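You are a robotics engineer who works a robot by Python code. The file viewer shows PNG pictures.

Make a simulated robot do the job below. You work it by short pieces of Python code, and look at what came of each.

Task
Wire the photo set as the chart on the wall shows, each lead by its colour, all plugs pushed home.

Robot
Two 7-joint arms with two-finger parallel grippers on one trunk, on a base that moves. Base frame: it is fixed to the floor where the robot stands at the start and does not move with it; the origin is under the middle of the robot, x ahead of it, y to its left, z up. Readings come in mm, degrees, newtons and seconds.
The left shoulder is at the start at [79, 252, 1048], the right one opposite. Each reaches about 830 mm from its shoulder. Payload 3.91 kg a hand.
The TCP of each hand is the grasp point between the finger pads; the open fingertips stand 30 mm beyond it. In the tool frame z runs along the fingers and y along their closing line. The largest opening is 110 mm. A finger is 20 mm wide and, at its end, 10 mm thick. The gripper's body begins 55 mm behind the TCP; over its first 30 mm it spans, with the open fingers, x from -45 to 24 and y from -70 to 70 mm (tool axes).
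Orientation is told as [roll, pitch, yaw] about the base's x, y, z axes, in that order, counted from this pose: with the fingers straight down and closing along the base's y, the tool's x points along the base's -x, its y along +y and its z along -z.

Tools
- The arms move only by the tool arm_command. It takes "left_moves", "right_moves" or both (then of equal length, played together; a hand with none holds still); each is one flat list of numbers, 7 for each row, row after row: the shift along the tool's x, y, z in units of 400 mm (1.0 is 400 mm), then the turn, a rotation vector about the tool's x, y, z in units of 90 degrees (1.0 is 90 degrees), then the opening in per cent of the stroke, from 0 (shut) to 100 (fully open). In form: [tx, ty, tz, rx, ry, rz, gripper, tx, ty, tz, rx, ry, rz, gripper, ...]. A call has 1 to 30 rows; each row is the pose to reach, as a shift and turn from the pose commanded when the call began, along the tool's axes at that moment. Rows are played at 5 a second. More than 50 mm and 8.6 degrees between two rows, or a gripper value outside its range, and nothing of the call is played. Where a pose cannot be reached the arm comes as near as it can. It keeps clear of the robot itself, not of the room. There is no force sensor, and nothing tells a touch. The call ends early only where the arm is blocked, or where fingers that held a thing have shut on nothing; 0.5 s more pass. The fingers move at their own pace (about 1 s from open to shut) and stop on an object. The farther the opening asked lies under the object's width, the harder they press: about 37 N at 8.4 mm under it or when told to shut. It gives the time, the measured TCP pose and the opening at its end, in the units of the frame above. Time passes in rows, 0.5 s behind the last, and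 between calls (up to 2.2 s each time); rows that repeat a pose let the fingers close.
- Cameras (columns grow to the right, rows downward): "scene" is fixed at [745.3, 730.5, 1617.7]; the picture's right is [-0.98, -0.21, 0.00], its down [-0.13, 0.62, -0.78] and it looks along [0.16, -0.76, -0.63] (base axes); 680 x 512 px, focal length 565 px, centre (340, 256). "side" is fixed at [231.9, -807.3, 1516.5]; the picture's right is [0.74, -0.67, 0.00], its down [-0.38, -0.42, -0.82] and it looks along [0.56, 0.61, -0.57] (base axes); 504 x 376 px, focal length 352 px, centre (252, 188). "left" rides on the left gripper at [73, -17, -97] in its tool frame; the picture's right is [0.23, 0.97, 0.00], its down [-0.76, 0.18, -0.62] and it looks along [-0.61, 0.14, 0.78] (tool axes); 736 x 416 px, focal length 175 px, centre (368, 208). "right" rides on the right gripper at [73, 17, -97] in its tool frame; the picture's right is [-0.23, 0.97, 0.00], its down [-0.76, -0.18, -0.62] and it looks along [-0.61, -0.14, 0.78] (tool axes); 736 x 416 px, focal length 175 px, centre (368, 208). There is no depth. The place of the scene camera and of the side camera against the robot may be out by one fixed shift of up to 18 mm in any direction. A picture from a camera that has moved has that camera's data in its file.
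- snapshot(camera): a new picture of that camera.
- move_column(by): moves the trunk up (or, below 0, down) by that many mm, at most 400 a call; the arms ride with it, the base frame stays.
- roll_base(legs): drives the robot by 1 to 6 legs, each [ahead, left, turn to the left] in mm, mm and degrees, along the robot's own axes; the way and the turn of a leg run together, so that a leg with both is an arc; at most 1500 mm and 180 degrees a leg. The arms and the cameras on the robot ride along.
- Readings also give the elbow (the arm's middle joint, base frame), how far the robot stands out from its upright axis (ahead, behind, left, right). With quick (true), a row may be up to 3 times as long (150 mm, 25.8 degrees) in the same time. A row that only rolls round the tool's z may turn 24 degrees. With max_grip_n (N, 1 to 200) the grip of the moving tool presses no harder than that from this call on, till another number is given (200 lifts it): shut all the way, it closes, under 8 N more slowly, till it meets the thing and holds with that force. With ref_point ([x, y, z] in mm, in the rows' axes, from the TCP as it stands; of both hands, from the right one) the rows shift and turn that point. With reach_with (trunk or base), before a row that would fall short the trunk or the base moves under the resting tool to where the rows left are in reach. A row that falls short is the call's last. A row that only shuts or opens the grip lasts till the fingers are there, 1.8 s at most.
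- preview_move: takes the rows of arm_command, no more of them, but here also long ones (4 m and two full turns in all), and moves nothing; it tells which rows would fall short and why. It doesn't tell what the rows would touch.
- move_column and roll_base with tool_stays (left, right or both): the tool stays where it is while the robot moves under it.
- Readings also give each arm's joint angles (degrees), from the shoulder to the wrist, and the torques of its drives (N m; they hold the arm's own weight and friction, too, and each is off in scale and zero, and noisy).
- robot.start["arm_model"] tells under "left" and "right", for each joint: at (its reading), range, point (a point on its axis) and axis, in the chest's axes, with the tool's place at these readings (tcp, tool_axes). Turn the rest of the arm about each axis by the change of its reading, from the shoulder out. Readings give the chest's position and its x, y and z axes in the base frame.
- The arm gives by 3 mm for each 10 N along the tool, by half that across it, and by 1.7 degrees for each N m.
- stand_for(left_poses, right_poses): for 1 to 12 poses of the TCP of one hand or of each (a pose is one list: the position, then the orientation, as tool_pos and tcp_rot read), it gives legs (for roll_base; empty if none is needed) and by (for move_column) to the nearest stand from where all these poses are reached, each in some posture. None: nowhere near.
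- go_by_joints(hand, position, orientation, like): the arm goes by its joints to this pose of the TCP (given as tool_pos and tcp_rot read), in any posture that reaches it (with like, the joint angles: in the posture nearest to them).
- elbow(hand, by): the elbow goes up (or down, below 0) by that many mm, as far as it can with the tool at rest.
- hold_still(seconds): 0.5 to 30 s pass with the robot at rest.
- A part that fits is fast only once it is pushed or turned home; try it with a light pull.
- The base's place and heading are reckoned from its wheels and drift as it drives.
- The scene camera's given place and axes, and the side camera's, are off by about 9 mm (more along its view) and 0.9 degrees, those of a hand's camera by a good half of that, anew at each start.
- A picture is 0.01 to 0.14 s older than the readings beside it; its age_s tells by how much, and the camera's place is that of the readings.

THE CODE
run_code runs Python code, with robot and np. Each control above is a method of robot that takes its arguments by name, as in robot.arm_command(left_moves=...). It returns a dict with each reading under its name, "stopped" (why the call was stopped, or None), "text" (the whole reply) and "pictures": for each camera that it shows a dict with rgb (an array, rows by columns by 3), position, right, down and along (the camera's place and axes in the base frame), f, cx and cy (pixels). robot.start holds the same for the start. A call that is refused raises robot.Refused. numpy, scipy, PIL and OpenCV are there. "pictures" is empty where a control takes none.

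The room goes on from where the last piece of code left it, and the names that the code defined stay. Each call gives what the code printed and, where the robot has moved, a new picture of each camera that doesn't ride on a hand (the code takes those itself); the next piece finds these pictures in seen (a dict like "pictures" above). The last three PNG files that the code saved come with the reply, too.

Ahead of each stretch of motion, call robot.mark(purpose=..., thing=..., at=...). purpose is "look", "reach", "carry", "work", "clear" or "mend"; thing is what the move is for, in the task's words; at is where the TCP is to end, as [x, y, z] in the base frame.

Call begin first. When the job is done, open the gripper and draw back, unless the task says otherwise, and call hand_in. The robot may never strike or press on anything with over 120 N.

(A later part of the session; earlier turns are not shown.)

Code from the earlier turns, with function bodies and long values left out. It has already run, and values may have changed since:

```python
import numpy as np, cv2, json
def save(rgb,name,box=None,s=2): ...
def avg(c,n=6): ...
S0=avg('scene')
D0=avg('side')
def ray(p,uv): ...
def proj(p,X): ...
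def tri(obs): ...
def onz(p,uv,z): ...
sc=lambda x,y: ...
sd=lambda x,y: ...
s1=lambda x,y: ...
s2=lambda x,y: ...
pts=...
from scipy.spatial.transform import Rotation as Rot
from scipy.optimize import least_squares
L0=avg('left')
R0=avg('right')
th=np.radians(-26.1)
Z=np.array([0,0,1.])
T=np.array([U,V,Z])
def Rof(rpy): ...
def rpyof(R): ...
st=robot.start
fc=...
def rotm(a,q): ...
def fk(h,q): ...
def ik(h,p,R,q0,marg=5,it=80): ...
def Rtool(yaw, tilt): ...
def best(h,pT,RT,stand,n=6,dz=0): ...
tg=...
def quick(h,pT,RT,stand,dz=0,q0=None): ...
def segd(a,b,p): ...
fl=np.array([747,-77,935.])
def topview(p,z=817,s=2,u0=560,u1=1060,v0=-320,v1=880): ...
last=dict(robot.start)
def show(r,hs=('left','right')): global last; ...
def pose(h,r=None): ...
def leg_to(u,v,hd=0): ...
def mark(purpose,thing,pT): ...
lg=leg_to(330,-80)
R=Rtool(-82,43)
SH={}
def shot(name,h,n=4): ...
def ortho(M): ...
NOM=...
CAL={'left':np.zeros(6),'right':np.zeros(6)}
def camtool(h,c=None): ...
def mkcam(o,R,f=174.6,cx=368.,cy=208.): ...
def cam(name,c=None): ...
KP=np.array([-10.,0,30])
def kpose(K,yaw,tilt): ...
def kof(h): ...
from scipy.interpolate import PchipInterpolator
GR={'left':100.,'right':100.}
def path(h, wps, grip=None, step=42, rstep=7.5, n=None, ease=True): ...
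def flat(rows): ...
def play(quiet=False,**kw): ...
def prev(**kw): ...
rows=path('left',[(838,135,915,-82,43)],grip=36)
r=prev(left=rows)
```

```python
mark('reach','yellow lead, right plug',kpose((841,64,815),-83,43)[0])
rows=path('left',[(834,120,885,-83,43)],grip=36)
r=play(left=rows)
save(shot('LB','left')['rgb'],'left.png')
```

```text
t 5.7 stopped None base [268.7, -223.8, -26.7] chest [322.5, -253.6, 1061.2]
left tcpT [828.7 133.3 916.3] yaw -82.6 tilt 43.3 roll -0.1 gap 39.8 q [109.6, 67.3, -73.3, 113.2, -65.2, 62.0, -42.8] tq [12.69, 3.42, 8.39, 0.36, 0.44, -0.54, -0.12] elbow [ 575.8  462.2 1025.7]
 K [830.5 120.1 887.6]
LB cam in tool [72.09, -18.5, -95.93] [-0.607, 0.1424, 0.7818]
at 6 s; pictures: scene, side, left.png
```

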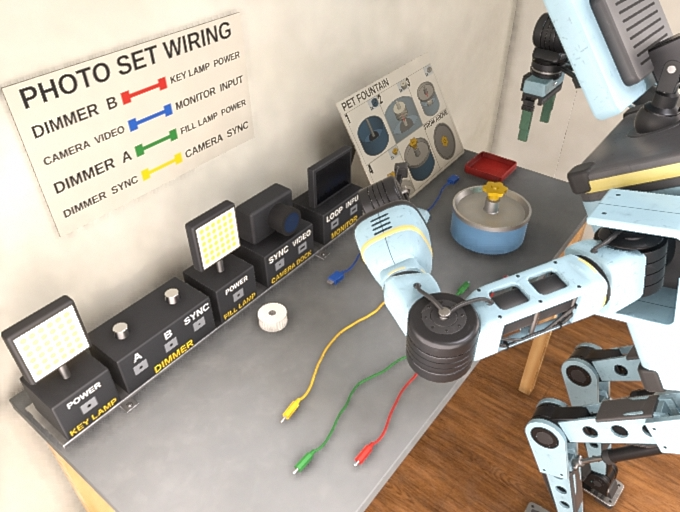

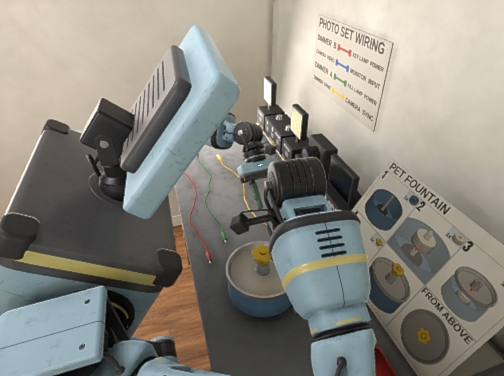

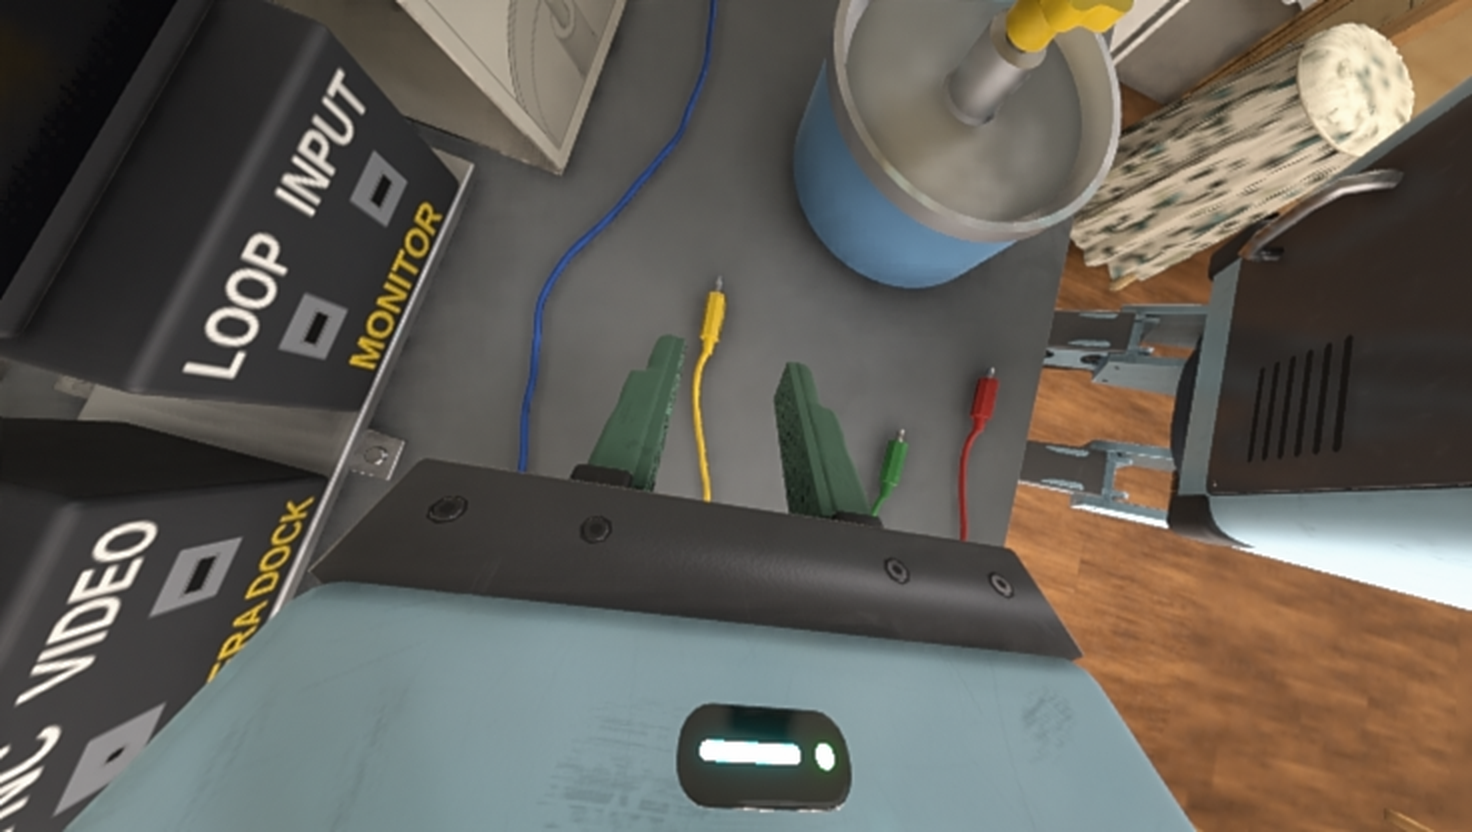

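```python
def fixedT(p):
    d=dict(p)
    for k in('position','right','down','along'): d[k]=T@p[k]
    R=ortho(np.array([d['right'],d['down'],d['along']]).T);d['right'],d['down'],d['along']=R.T
    return d
def rect(c,X0,e1,e2,w,h,s=4,interp=cv2.INTER_CUBIC,img=None):
    a,b=np.meshgrid((np.arange(int(round(w*s)))+.5)/s-w/2,(np.arange(int(round(h*s)))+.5)/s-h/2)
    X=np.asarray(X0,float)+a[...,None]*np.asarray(e1)+b[...,None]*np.asarray(e2)
    q=(proj(c,X)-.5).astype(np.float32);q[(X-c['position'])@c['along']<1]=-10
    return cv2.remap(np.asarray(c['rgb'] if img is None else img).astype(np.float32),q[...,0],q[...,1],interp).clip(0,255)
EF=(np.array([0,-1.,0]),np.array([0,0,-1.]));ET=(np.array([0,-1.,0]),np.array([-1.,0,0]))
ims=[rect(c,(1013,440,860),*EF,860,130,2) for c in (fixedT(S0),cam('LB'),cam('RA'),cam('LA'))]
save(np.vstack(ims),'face.png',s=1)
save(SH['LB']['rgb'],'lb.png',box=(300,125,520,265),s=7)
save(SH['LB']['rgb'],'lb2.png',box=(10,60,250,416),s=4)
```

```text
at 6 s; pictures: face.png, lb.png, lb2.png
```

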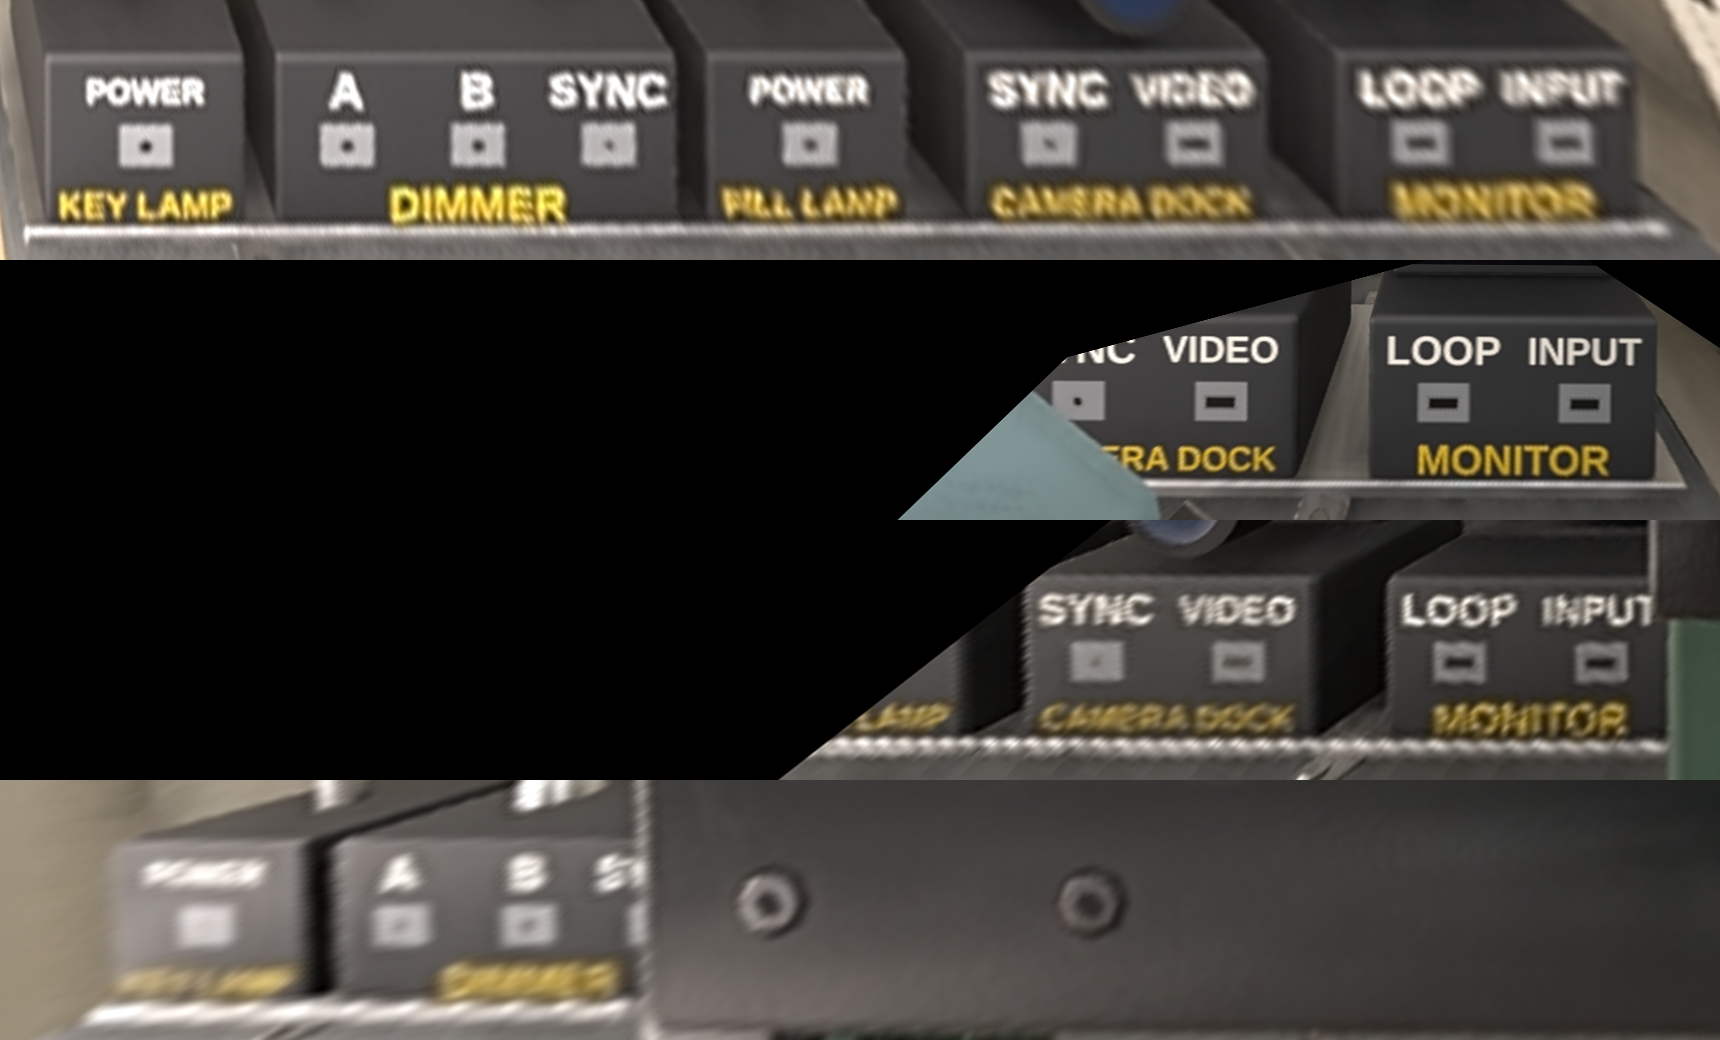

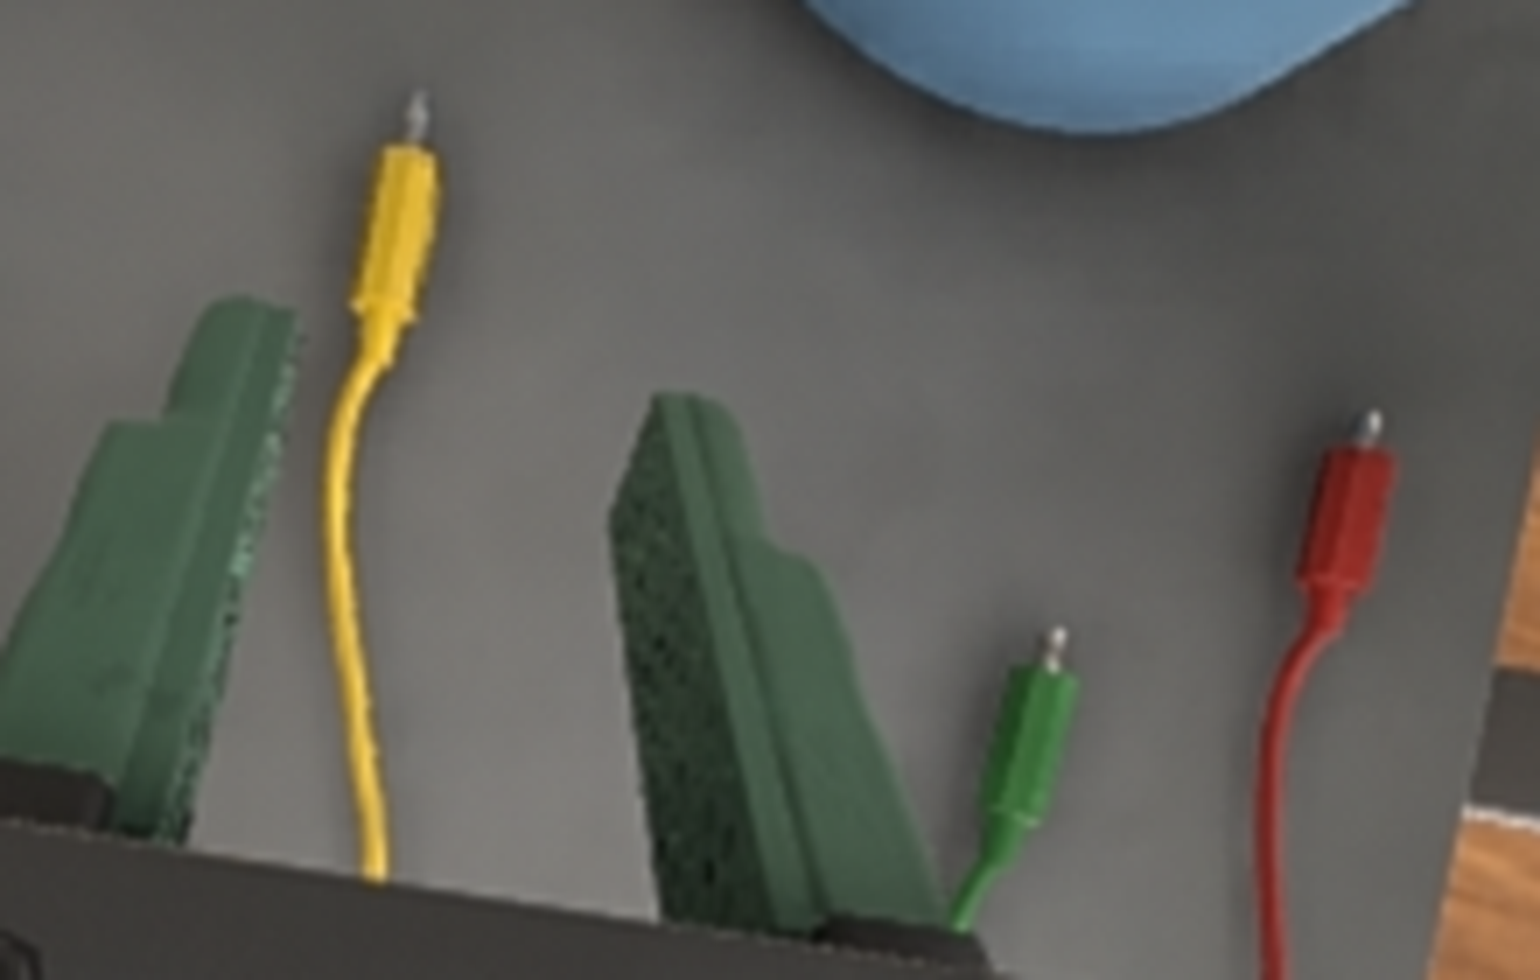

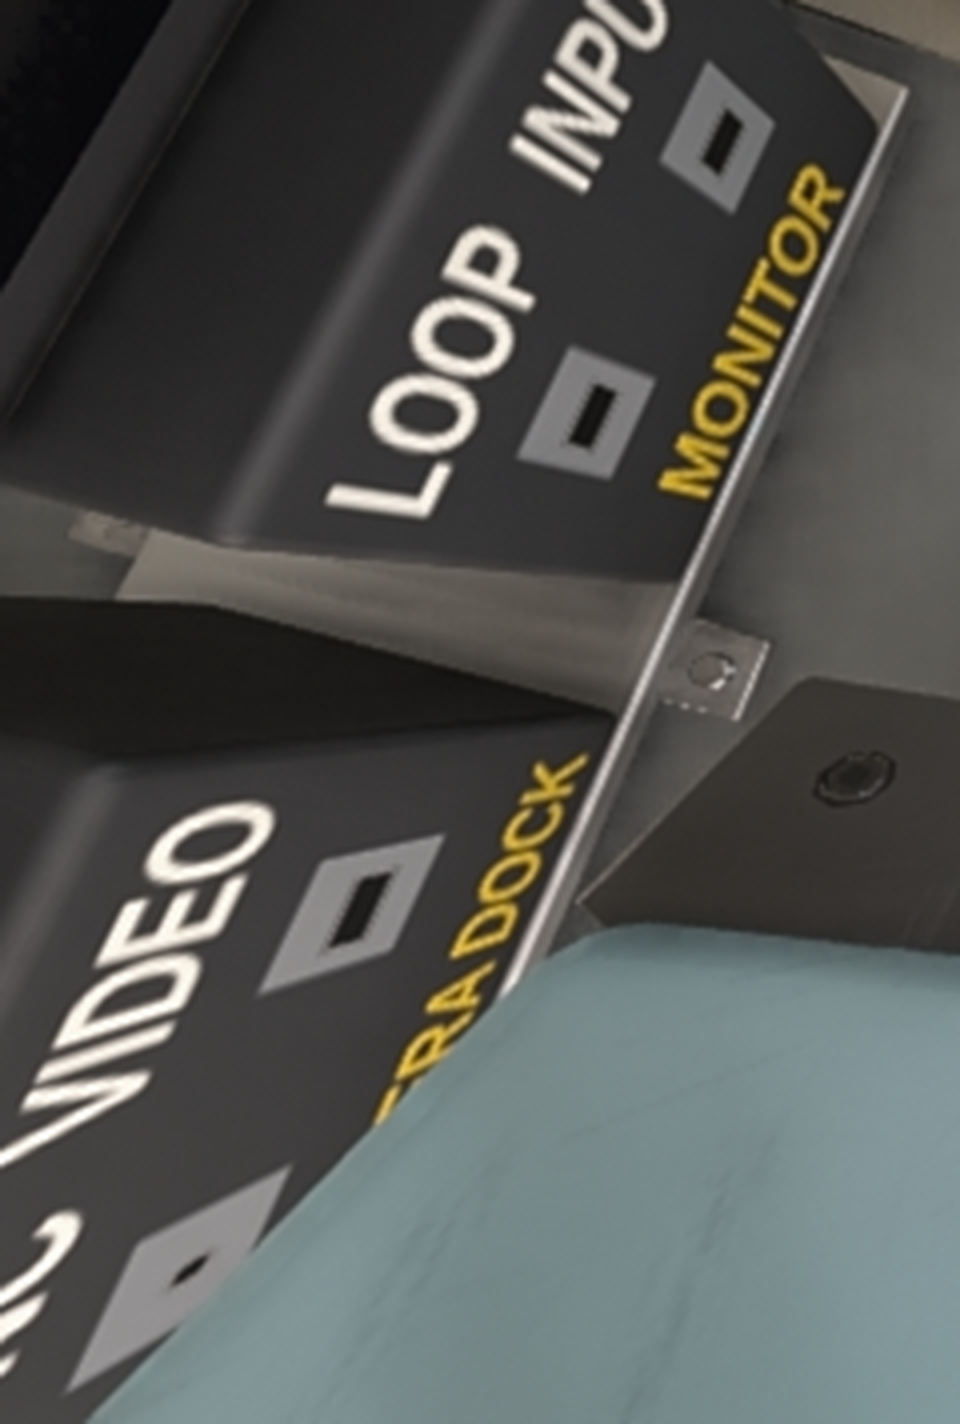

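```python
from scipy.special import erf
from scipy.spatial import ConvexHull
FIX={'S0':fixedT(S0),'D0':fixedT(D0)}
for n,p,h in(('L0',L0,'left'),('R0',R0,'right')):
    p=dict(p);p['tp'],p['tR']=pose(h,st);p['h']=h;p['gap']=110;p['stand']=0;SH[n]=p
for n in('LA','RA','LB'):SH[n]['stand']=1
HOLE={'input':(14.6,5.2),'loop':(14.6,5.2),'video':(14.6,5.2),'csync':(4,),'fill':(6,),'dsync':(4,),'B':(6,),'A':(6,),'key':(6,)}
PW,PH=26.,20.
def cover(poly,px,sig):
    h=ConvexHull(poly);d=(px@h.equations[:,:2].T+h.equations[:,2])
    if len(poly)==4: return np.prod(.5*(1-erf(d/(sig*1.414))),axis=1)
    return .5*(1-erf(d.max(1)/(sig*1.414)))
def onplane(c,uv,ax,val):
    o,d=ray(c,uv);return o+d*(val-o[ax])/d[ax]
SQ=np.array([[0,-1,-1],[0,1,-1],[0,1,1],[0,-1,1]])/2
def pixin(poly,shape,pad=0):
    lo=np.maximum(np.floor(poly.min(0)-pad),0).astype(int);hi=np.minimum(np.ceil(poly.max(0)+pad),[shape[1],shape[0]]).astype(int)
    x,y=np.meshgrid(np.arange(lo[0],hi[0]),np.arange(lo[1],hi[1]));ij=np.c_[x.ravel(),y.ravel()]
    h=ConvexHull(poly);return ij[((ij+.5)@h.equations[:,:2].T+h.equations[:,2]).max(1)<pad]
def fitplate(c,k,X0,size=False,mask=None):
    X=np.array(X0,float);g=np.asarray(c['rgb'],float).mean(2)
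    for it in range(2):
        ij=pixin(proj(c,X+SQ*[0,PW+12,PH+7]),g.shape)
        if mask is not None: ij=ij[mask[ij[:,1],ij[:,0]]]
        px=ij+.5;y=g[ij[:,1],ij[:,0]]
        hs=HOLE[k] if len(HOLE[k])==2 else (HOLE[k][0]*.886,)*2
        def f(p):
            C=X+[0,p[0],p[1]];w,h=(p[3],p[4]) if size else (PW,PH)
            A=np.c_[np.ones(len(px)),cover(proj(c,C+SQ*[0,w,h]),px,p[2]),cover(proj(c,C+SQ*[0,*hs]),px,p[2])]
            return A@np.linalg.lstsq(A,y,rcond=None)[0]-y
        s=least_squares(f,[0,0,.7]+([PW,PH] if size else []),loss='soft_l1',f_scale=6,diff_step=None)
        X=X+[0,s.x[0],s.x[1]]
    return X,proj(c,X),np.sqrt(np.mean(s.fun**2)),s.x[2:]
OBS={}
init={'S0':{'key':(146,146),'A':(347,146),'B':(477,145),'dsync':(608,145),'fill':(810,144),'csync':(1049,144),'video':(1193,143),'loop':(1421,143),'input':(1565,143)},
'LB':{'video':(1221,141),'loop':(1443,143),'input':(1585,144)},'RA':{'csync':(1097,141),'video':(1239,142),'loop':(1460,143),'input':(1602,143)},'LA':{'key':(206,147),'A':(402,146),'B':(528,145)}}
for n,d in init.items():
    c=FIX[n] if n in FIX else cam(n)
    for k,(x,y) in d.items():
        X,uv,e,ex=fitplate(c,k,(1013,870-x/2,925-y/2),size=True);print(n,k,X,round(e,1),np.round(ex,2).tolist());OBS[n,k]=(uv,0.15)
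for k in('input','loop','video','csync','fill','dsync'):
    c=FIX['D0'];X,uv,e,ex=fitplate(c,k,onplane(c,pts[k][1],0,1015));print('D0',k,X,e,ex);OBS['D0',k]=(uv,0.3)
ims=[]
for n in('LB','LA'):
    ims.append(np.hstack([rect(cam(n),X,*ET,80,40,7) for X in[(841,62,817),(694,116,817),(639,52,817)]]))
save(np.vstack(ims),'pl.png',s=1)
```

```text
S0 key [1013.   797.1  852.2] 7.5 [0.5, 26.5, 20.9]
S0 A [1013.   696.4  852.4] 7.0 [0.44, 26.84, 21.18]
S0 B [1013.   631.   852.6] 6.9 [0.46, 26.5, 21.17]
S0 dsync [1013.   565.6  852.8] 5.9 [0.44, 26.7, 21.27]
S0 fill [1013.  465.  853.] 5.4 [0.47, 26.78, 21.03]
S0 csync [1013.   345.3  853.4] 5.0 [0.48, 26.95, 21.17]
S0 video [1013.   272.9  853.4] 5.2 [0.48, 26.79, 21.14]
S0 loop [1013.   159.7  853.7] 4.9 [0.5, 26.99, 21.06]
S0 input [1013.    87.3  853.8] 5.4 [0.48, 26.95, 21.3]
LB video [1013.   259.5  854.2] 7.2 [0.65, 26.04, 19.64]
LB loop [1013.   148.2  853.6] 5.1 [0.7, 25.72, 19.67]
LB input [1013.    77.7  853.2] 5.5 [0.61, 25.81, 19.62]
RA csync [1013.   321.5  854.6] 3.9 [0.41, 25.65, 19.42]
RA video [1013.   250.8  854.3] 4.4 [0.41, 25.69, 19.36]
RA loop [1013.   140.2  853.8] 6.3 [0.37, 25.77, 19.37]
RA input [1013.    69.4  853.6] 5.9 [0.34, 25.95, 19.45]
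LA key [1013.   767.6  852.7] 5.9 [0.6, 26.34, 19.36]
LA A [1013.   669.4  852.7] 4.8 [0.53, 26.38, 19.85]
LA B [1013.   605.7  852.7] 4.1 [0.53, 26.14, 19.81]
D0 input [1015.    85.8  865.8] 6.492207107775531 [0.4]
D0 loop [1015.   157.2  866.4] 5.452278132459207 [0.4]
D0 video [1015.   268.9  867.5] 6.679694521228672 [0.4]
D0 csync [1015.   340.4  868.5] 4.559610586979562 [0.5]
D0 fill [1015.   458.   869.7] 5.301866924277354 [0.4]
D0 dsync [1015.   557.1  870.8] 6.134321586415064 [0.6]
at 6 s; pictures: pl.png
```

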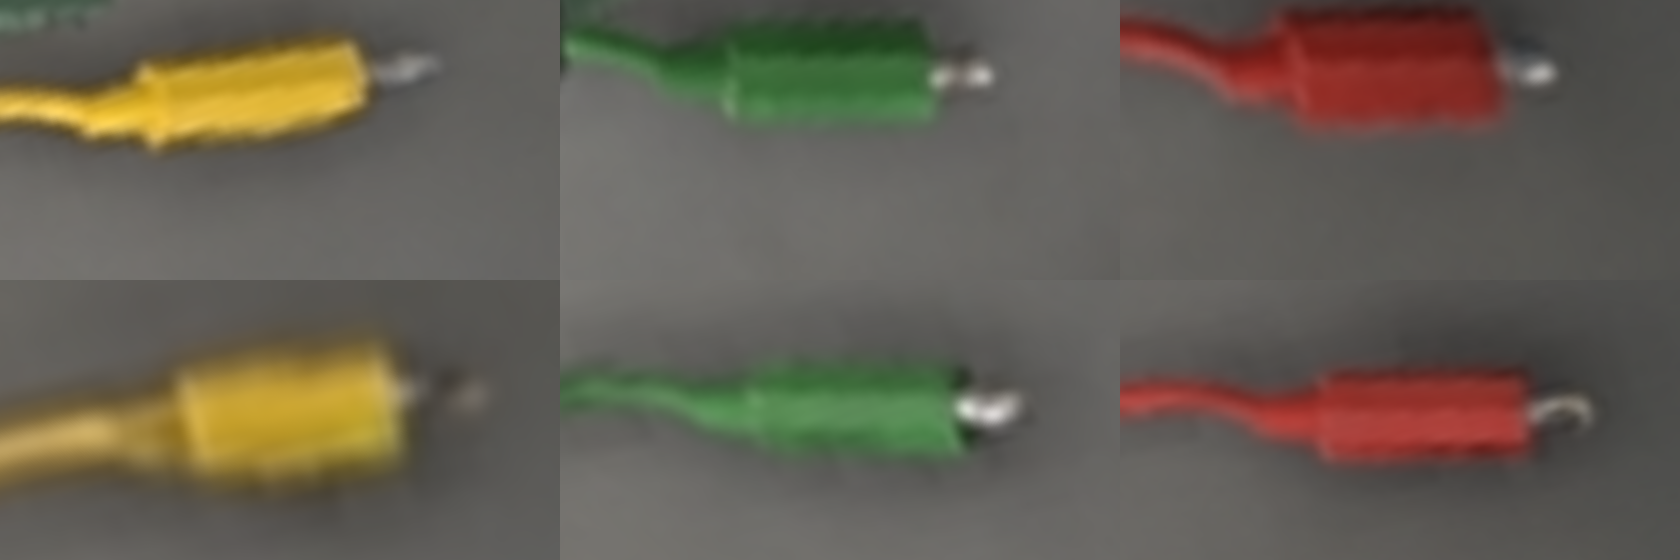

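```python
def chroma(rgb,col):
    r,g,b=[np.asarray(rgb,float)[...,i] for i in range(3)]
    return {'y':(r+g)/2-b,'r':r-(g+b)/2,'g':g-(r+b)/2,'b':b-(r+g)/2}[col]
def plugparts(X,yaw,col,L=30,w=None,pitch=0):
    a=np.array([np.cos(np.radians(yaw))*np.cos(np.radians(pitch)),np.sin(np.radians(yaw))*np.cos(np.radians(pitch)),np.sin(np.radians(pitch))]);b=np.array([-np.sin(np.radians(yaw)),np.cos(np.radians(yaw)),0]);n=np.cross(a,b)
    an=np.radians(np.arange(8)*45+22.5);ring=(np.outer(np.cos(an),b)+np.outer(np.sin(an),n))/np.cos(np.radians(22.5))
    if col=='b':
        w=w or 21;sec=np.array([b*w/2*i+n*5.5*j for i in(-1,1) for j in(-1,1)])
    else: sec=ring*(w or 12)/2
    body=np.r_[X+a*L/2+sec,X-a*L/2+sec];rel=np.r_[X-a*L/2+ring*3.8,X-a*(L/2+10)+ring*3]
    return body,rel,a
def fitplug(c,k,X0,yaw,size=False,L=30,w=None):
    col=k[0];g=chroma(c['rgb'],col);X=np.array(X0,float)
    for it in range(3):
        ij=pixin(proj(c,plugparts(X,yaw,col)[0]),g.shape,2.5);px=ij+.5;y=g[ij[:,1],ij[:,0]]
        def f(p):
            b,r,a=plugparts(X+[p[0],p[1],0],yaw+p[2],col,*(p[4:] if size else (L,w)))
            A=np.c_[np.ones(len(px)),np.maximum(cover(proj(c,b),px,p[3]),cover(proj(c,np.r_[r,r[:8]+a*8]),px,p[3]))]
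            return A@np.linalg.lstsq(A,y,rcond=None)[0]-y
        s=least_squares(f,[0,0,0,.7]+([30,21 if col=='b' else 12] if size else []))
        X=X+[s.x[0],s.x[1],0];yaw+=s.x[2]
    return X,proj(c,X),yaw,np.sqrt(np.mean(s.fun**2)),s.x[3:]
pi={'S0':{k:pts[k][0] for k in['redL','redR','greenL','greenR','yelL','yelR','blueL','blueR']},'D0':{k:pts[k][1] for k in['redR','greenR','yelR','blueL','blueR']},
'LA':{'redR':(391.5,96.5),'greenR':(419,146),'yelR':(367,208.5),'blueL':(431,245),'redL':(660,166.5),'greenL':(646,201.5),'yelL':(586,224.5)},
'LB':{'yelR':(357,158),'greenR':(447,231),'redR':(492.5,199)},'RA':{'blueR':(383,209.5),'blueL':(641,163),'yelR':(548,145),'greenR':(645,17)}}
for n,d in pi.items():
    c=FIX[n] if n in FIX else cam(n)
    for k,uv in d.items():
        X,uv,yaw,e,ex=fitplug(c,k,onz(c,uv,815),90 if k[-1]=='L' else -90,size=True);print(n,k,X,round(yaw,1),round(e,1),np.round(ex,2).tolist());OBS[n,k]=(uv,0.25 if n=='LB' or (n=='LA' and k[-1]=='R') else 0.7)
OBS['LB','csync']=(np.array([10+190/4,60+1270/4]),0.4)
OBS['LB','screw1']=(np.array([10+710/4,60+671/4]),0.4)
OBS['LB','card']=(np.array([562/2,174/2]),0.5);OBS['LA','card']=(np.array([668/2,479/2]),0.7);OBS['S0','card']=(np.array(s2(1178,415)),0.7)
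for k in('filter','flower','knob1','knob2'):
    OBS['S0',k]=(np.array(pts[k][0]),.7);OBS['D0',k]=(np.array(pts[k][1]),.7)
OBS['RA','flower']=(np.array([1037/2,250/2]),.7)
OBS['RA','tcorner']=(np.array([422/2,88/2]),.7);OBS['S0','tcorner']=(np.array(sc(1506,486)),.7);OBS['R0','tcorner']=(np.array([227/2,298/2]),.7)
for k,uv in {'redR':(714/2,429/2),'greenR':(756/2,469/2),'yelR':(700/2,527/2)}.items():
    c=cam('R0');OBS['R0',k]=(fitplug(c,k,onz(c,uv,815),-90)[1],.4)
fc['left']+=[((300+657/7,125+394/7),(10,19.9,30)),((300+608/7,125+515/7),(-10,19.9,30)),((300+299/7,125+309/7),(10,-19.9,30))]
```

```text
S0 redL [624.2 572.5 815. ] 90.7 12.5 [1.02, 28.09, 12.14]
S0 redR [631.6  62.2 815. ] -90.7 4.4 [1.18, 31.08, 11.19]
S0 greenL [689.6 640.5 815. ] 89.8 4.5 [1.22, 27.26, 11.08]
S0 greenR [690.  130.5 815. ] -89.8 2.3 [1.22, 29.92, 10.81]
S0 yelL [770.2 581.9 815. ] 97.2 6.1 [1.0, 29.25, 11.88]
S0 yelR [841.1  77.1 815. ] -81.8 5.3 [1.21, 30.22, 10.73]
S0 blueL [921.1 268.  815. ] 84.9 8.3 [1.31, 25.33, 18.74]
S0 blueR [ 922.9 -238.2  815. ] -91.4 6.4 [1.31, 29.91, 16.45]
D0 redR [642.1  73.5 815. ] -91.1 5.5 [1.29, 23.79, 10.87]
D0 greenR [700.3 142.6 815. ] -92.5 2.7 [1.19, 25.14, 10.54]
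D0 yelR [850.4  84.9 815. ] -84.7 6.7 [1.21, 26.2, 11.21]
D0 blueL [932.9 274.6 815. ] 89.8 4.6 [1.36, 24.78, 18.16]
D0 blueR [ 931.5 -236.3  815. ] -88.0 4.1 [1.27, 24.27, 18.72]
LA redR [639.6  48.9 815. ] -89.1 5.5 [1.23, 28.56, 11.21]
LA greenR [695.9 114.2 815. ] -91.1 2.4 [1.08, 26.11, 10.95]
LA yelR [843.2  60.5 815. ] -84.3 6.3 [1.22, 28.01, 11.33]
LA blueL [921.1 246.7 815. ] 91.0 4.1 [1.33, 23.88, 18.65]
LA redL [634.4 532.2 815. ] 88.7 13.8 [1.49, 29.62, 10.38]
LA greenL [696.7 598.8 815. ] 89.0 4.6 [1.33, 30.41, 9.57]
LA yelL [774.2 542.4 815. ] 98.1 8.6 [1.29, 27.12, 10.89]
LB yelR [847.7  66.3 815. ] -82.0 7.3 [1.22, 28.49, 10.91]
LB greenR [701.8 117.4 815. ] -90.7 2.8 [1.24, 27.83, 10.49]
LB redR [647.   53.6 815. ] -89.6 6.0 [1.24, 27.86, 11.14]
RA blueR [ 922.6 -255.3  815. ] -89.9 3.2 [1.11, 27.56, 18.02]
RA blueL [923.5 239.7 815. ] 91.1 6.4 [1.3, 23.76, 18.28]
RA yelR [844.4  54.2 815. ] -81.5 5.7 [1.13, 23.58, 10.51]
RA greenR [697.8 108.2 815. ] -91.7 5.6 [1.18, 19.61, 11.56]
at 6 s; pictures: none, as the robot has not moved
```

```python
from scipy.sparse import lil_matrix
# map frame = the robot's reckoned frame at stand 1 (near the table's middle), turned square to the faces
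LM={};PAR={}
PIV=np.array([900.,200,0])
def standT(s,P):
    d=P['st',s];R=rotm(Z,np.radians(d[2]));return R,PIV-R@PIV+np.array([d[0],d[1],0])
def rv(d): return cv2.Rodrigues(np.radians(np.asarray(d,float)))[0]
def toolM(n,P=None):
    P=P or PAR;p=SH[n];R,t=standT(p['stand'],P);d=P['sh',n]
    return R@(p['tp']+d[:3])+t,R@rv(d[3:])@p['tR']
def camM(n,P=None):
    P=P or PAR
    if n in FIX:
        c=FIX[n];d=P['fx',n];o=mkcam(c['position']+d[:3],rv(d[3:])@np.array([c['right'],c['down'],c['along']]).T,c['f'],c['cx'],c['cy']);o['rgb']=c['rgb'];return o
    t,R=toolM(n,P);h=SH[n]['h'];o,Rc=camtool(h,P['cal',h]);c=mkcam(t+R@o,R@Rc);c['rgb']=SH[n]['rgb'];return c
TEXT={};ONT={}
def reg(n):
    PAR.setdefault(('st',SH[n]['stand']),PAR.get(('st',SH[n]['stand']-1),np.zeros(3)).copy());PAR.setdefault(('sh',n),np.zeros(6))
def solve(verbose=1,only=None):
    for n in SH: reg(n)
    for n in FIX: PAR.setdefault(('fx',n),np.zeros(6))
    for h in CAL: PAR.setdefault(('cal',h),CAL[h].copy())
    PAR.setdefault(('g',0),np.array([1013.,853.,1013.5,815.]));PAR.setdefault(('fg',0),np.zeros(3))
    blocks=[]
    by={}
    for (n,k),o in OBS.items(): by.setdefault(k,[]).append(n)
    for k,ns in by.items():
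        if ('lm',k) not in PAR:
            if k in HOLE or k in TEXT: PAR['lm',k]=onplane(camM(ns[-1]),OBS[ns[-1],k][0],0,PAR['g',0][0])
            elif len(ns)>1: PAR['lm',k]=tri([(camM(n),OBS[n,k][0]) for n in ns])[0]
            else: continue
        if k in HOLE: blocks.append(([('lm',k),('g',0)],lambda P,C,k=k:(P['lm',k][[0,2]]-P['g',0][:2])/0.05,'pl'+k))
        if k in TEXT: blocks.append(([('lm',k),('g',0)],lambda P,C,k=k:(P['lm',k][[0]]-P['g',0][2])/0.05,'tx'+k))
        if k[:3] in('red','gre','yel','blu'): blocks.append(([('lm',k),('g',0)],lambda P,C,k=k:(P['lm',k][[2]]-P['g',0][3])/0.4,'tb'+k))
        for n in ns:
            dep=[('lm',k)]+([('fx',n)] if n in FIX else [('sh',n),('st',SH[n]['stand']),('cal',SH[n]['h'])])
            blocks.append((dep,lambda P,C,n=n,k=k:(proj(C[n],P['lm',k])-OBS[n,k][0])/OBS[n,k][1],(n,k)))
    for key in list(PAR):
        sg={'fx':[12]*3+[.9]*3,'cal':[5]*3+[.5]*3,'sh':[.8]*3+[.15]*3,'fg':[.3,.3,.3]}.get(key[0])
        if key[0]=='st': sg=[.01,.01,2] if key[1]==1 else [25,25,2]
        if sg: blocks.append(([key],lambda P,C,key=key,sg=np.array(sg):P[key]/sg,key))
    for h in CAL:
        Xs=np.array([X for uv,X in fc[h]],float);uvs=np.array([uv for uv,X in fc[h]])
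        blocks.append(([('cal',h),('fg',0)],lambda P,C,h=h,Xs=Xs,uvs=uvs:(proj(mkcam(*camtool(h,P['cal',h])),Xs+np.sign(Xs)*P['fg',0])-uvs).ravel()/.35,'fing'+h))
    keys=[k for k in PAR if only is None or only(k)];off={};o=0
    for k in keys: off[k]=slice(o,o+len(PAR[k]));o+=len(PAR[k])
    blocks=[b for b in blocks if any(d in off for d in b[0])]
    names={b[2][0] for b in blocks if isinstance(b[2],tuple) and (b[2][0] in SH or b[2][0] in FIX)}
    def res(x):
        P=dict(PAR);P.update({k:x[off[k]] for k in keys});C={n:camM(n,P) for n in names}
        return [b[1](P,C) for b in blocks]
    x=np.concatenate([PAR[k] for k in keys]);r0=res(x);S=lil_matrix((sum(map(len,r0)),len(x)));i=0
    for b,r in zip(blocks,r0):
        for d in b[0]:
            if d in off: S[i:i+len(r),off[d]]=1
        i+=len(r)
    from scipy.optimize._numdiff import approx_derivative,group_columns
    S=S.tocsr();grp=group_columns(S);F=lambda x:np.concatenate(res(x))
    for it in range(12):
        r=F(x);J=approx_derivative(F,x,method='2-point',abs_step=1e-4,f0=r,sparsity=(S,grp)).toarray();w=1/(1+(r/2)**2)**.25
        Jw=J*w[:,None];H=Jw.T@Jw+1e-6*np.eye(len(x));dx=-np.linalg.solve(H,Jw.T@(r*w));x=x+dx
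        if np.abs(dx).max()<.01:break
    sd_=np.sqrt(np.diag(np.linalg.inv(H)))
    for k in keys: PAR[k]=x[off[k]].copy()
    for h in CAL: CAL[h]=PAR['cal',h]
    rr=res(x);print('rms',round(np.sqrt(np.mean(np.concatenate(rr)**2)),2),'bad',[(b[2],np.round(r,1).tolist()) for b,r in zip(blocks,rr) if np.abs(r).max()>2.8])
    for k in keys:
        if verbose>1 or (verbose and k[0] in('g','cal','fg')) or k==('sh',list(SH)[-1]) or k==('st',SH[list(SH)[-1]]['stand']): print(k,np.round(PAR[k],2).tolist(),'+-',np.round(sd_[off[k]],2).tolist())
solve(2)
```

```text
rms 0.49 bad []
('st', 1) [0.0, 0.0, 0.04] +- [0.01, 0.01, 0.13]
('sh', 'LA') [-0.07, -0.31, 0.58, -0.04, 0.02, 0.05] +- [0.66, 0.6, 0.69, 0.12, 0.13, 0.11]
('sh', 'RA') [0.1, 0.15, 0.26, -0.02, -0.09, 0.09] +- [0.72, 0.73, 0.66, 0.13, 0.14, 0.13]
('sh', 'LB') [-0.0, 0.27, -0.7, 0.01, 0.0, -0.2] +- [0.7, 0.67, 0.65, 0.13, 0.13, 0.12]
('st', 0) [5.62, -7.07, -0.31] +- [2.59, 2.24, 0.35]
('sh', 'L0') [0.0, 0.0, 0.0, 0.0, 0.0, 0.0] +- [0.8, 0.8, 0.8, 0.15, 0.15, 0.15]
('sh', 'R0') [0.01, -0.01, -0.1, -0.03, 0.04, -0.0] +- [0.8, 0.8, 0.74, 0.14, 0.14, 0.15]
('fx', 'S0') [1.9, -15.52, -11.59, 0.05, -0.43, -0.07] +- [3.61, 3.44, 4.24, 0.12, 0.21, 0.11]
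('fx', 'D0') [-9.32, -11.59, -1.86, -0.69, -0.39, -0.05] +- [4.37, 2.93, 4.65, 0.18, 0.3, 0.11]
('cal', 'left') [0.28, 1.39, 2.58, 0.34, 0.16, -0.41] +- [0.51, 0.36, 0.71, 0.12, 0.14, 0.12]
('cal', 'right') [5.84, -1.51, 5.15, 0.21, -0.19, -0.5] +- [0.58, 0.46, 0.69, 0.13, 0.19, 0.13]
('g', 0) [1016.75, 849.66, 1013.5, 807.08] +- [1.04, 1.14, 1000.0, 1.06]
('fg', 0) [-0.54, 0.74, -0.08] +- [0.11, 0.22, 0.3]
('lm', 'key') [1016.74, 782.5, 849.66] +- [1.04, 2.57, 1.14]
('lm', 'A') [1016.75, 682.19, 849.65] +- [1.04, 2.24, 1.14]
('lm', 'B') [1016.75, 617.07, 849.65] +- [1.04, 2.04, 1.14]
('lm', 'dsync') [1016.75, 552.02, 849.66] +- [1.04, 1.86, 1.14]
('lm', 'fill') [1016.75, 451.81, 849.66] +- [1.04, 1.59, 1.14]
('lm', 'csync') [1016.74, 332.74, 849.66] +- [1.04, 1.29, 1.14]
('lm', 'video') [1016.76, 260.61, 849.66] +- [1.04, 1.08, 1.14]
('lm', 'loop') [1016.74, 147.49, 849.65] +- [1.04, 0.82, 1.14]
('lm', 'input') [1016.74, 75.28, 849.65] +- [1.04, 0.75, 1.14]
('lm', 'redL') [631.55, 557.64, 806.92] +- [1.23, 2.21, 1.11]
('lm', 'redR') [637.75, 50.36, 807.18] +- [0.87, 0.71, 1.1]
('lm', 'greenL') [696.6, 625.79, 807.04] +- [1.24, 2.3, 1.11]
('lm', 'greenR') [695.99, 117.46, 807.35] +- [0.79, 0.76, 1.08]
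('lm', 'yelL') [777.62, 566.36, 806.96] +- [1.29, 2.16, 1.12]
('lm', 'yelR') [847.4, 62.66, 807.08] +- [0.85, 0.69, 1.09]
('lm', 'blueL') [927.73, 253.14, 807.09] +- [1.31, 1.42, 1.12]
('lm', 'blueR') [929.35, -254.73, 807.05] +- [1.61, 1.45, 1.13]
('lm', 'card') [971.16, 2.97, 800.98] +- [1.79, 1.6, 2.56]
('lm', 'filter') [949.68, 429.39, 824.59] +- [2.04, 2.26, 2.43]
('lm', 'flower') [746.56, -89.63, 932.15] +- [1.12, 1.22, 1.6]
('lm', 'knob1') [1065.77, 672.18, 908.29] +- [2.65, 2.58, 2.63]
('lm', 'knob2') [1064.9, 563.07, 908.88] +- [2.47, 2.42, 2.46]
('lm', 'tcorner') [589.48, -439.26, 797.47] +- [1.38, 2.73, 2.95]
at 6 s; pictures: none, as the robot has not moved
```

```python
def kM(n):
    p,R=toolM(n);return p+R@KP,np.degrees(np.arctan2(R[0,1],-R[1,1])),np.degrees(np.arctan2(R[2,0],-R[2,2]))
def pathM(h,start,wps,grip=None,step=42,rstep=7.5,n=None,ease=True,gspan=(0,.62)):
    # like path, in the map frame, from the tool pose start=(p,R)
    p0,R0_=start;K=p0+R0_@KP;y=np.degrees(np.arctan2(R0_[0,1],-R0_[1,1]));t=np.degrees(np.arctan2(R0_[2,0],-R0_[2,2]))
    y+=360*np.round((wps[0][3]-y)/360)
    W=np.array([np.r_[K,y,t]]+[np.array(w,float) for w in wps])
    E=Rot.from_matrix(R0_@Rtool(y,t).T).as_rotvec()
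    d=np.maximum(np.linalg.norm(np.diff(W[:,:3],axis=0),axis=1)/step,np.linalg.norm(np.diff(W[:,3:],axis=0),axis=1)/rstep)+1e-6
    s=np.r_[0,np.cumsum(d)];f=PchipInterpolator(s/s[-1],W)
    def at(x):
        w=f(x);R=Rot.from_rotvec(E*(1-x)).as_matrix()@Rtool(w[3],w[4]);return w[:3]-R@KP,R
    xs=np.linspace(0,1,201);ps=[at(x) for x in xs]
    c=np.r_[0,np.cumsum([max(np.linalg.norm(a[0]-b[0])/step,np.degrees(Rot.from_matrix(a[1].T@b[1]).magnitude())/rstep) for a,b in zip(ps,ps[1:])])]
    if n is None: n=int(np.ceil(c[-1]))+(1 if ease else 0)
    w=np.ones(n)
    if ease and n>2: w[0]=w[-1]=.5
    fr=np.cumsum(w)/w.sum();rows=[];g0=GR[h];g1=g0 if grip is None else grip
    for k in fr:
        p,R=at(np.interp(k*c[-1],c,xs))
        rows.append(np.r_[R0_.T@(p-p0)/400,np.degrees(Rot.from_matrix(R0_.T@R).as_rotvec())/90,g0+(g1-g0)*np.clip((k-gspan[0])/(gspan[1]-gspan[0]),0,1)])
    return np.array(rows)
STAND=1
def nowM(h):
    R,t=standT(STAND,PAR);p,Rt=pose(h);return R@p+t,R@Rt
def snap(name,h):
    p=shot(name,h);p['stand']=STAND;reg(name);return p
def dirv(y): return np.array([np.cos(np.radians(y)),np.sin(np.radians(y)),0])
Kg=PAR['lm','yelR']-5.5*dirv(-82)
rows=pathM('left',toolM('LB'),[(Kg[0],Kg[1],810,-82,43)],step=30);print(len(rows))
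r=play(left=rows)
p=snap('LC','left');save(p['rgb'],'left.png');save(p['rgb'],'lc.png',box=(300,125,440,265),s=8)
```

```text
5
t 7.1 stopped None base [268.7, -223.8, -26.7] chest [323.3, -253.3, 1059.7]
left tcpT [845.3  81.4 839.1] yaw -82.5 tilt 43.2 roll 0.0 gap 39.8 q [106.1, 58.8, -81.1, 110.3, -73.8, 51.9, -40.5] tq [13.56, 3.49, 8.22, 1.21, 0.39, -0.49, -0.06] elbow [616.  431.3 994.2]
 K [847.   68.2 810.4]
LC cam in tool [72.56, -17.51, -97.44] [-0.6082, 0.1415, 0.781]
at 7 s; pictures: scene, side, left.png, lc.png
```

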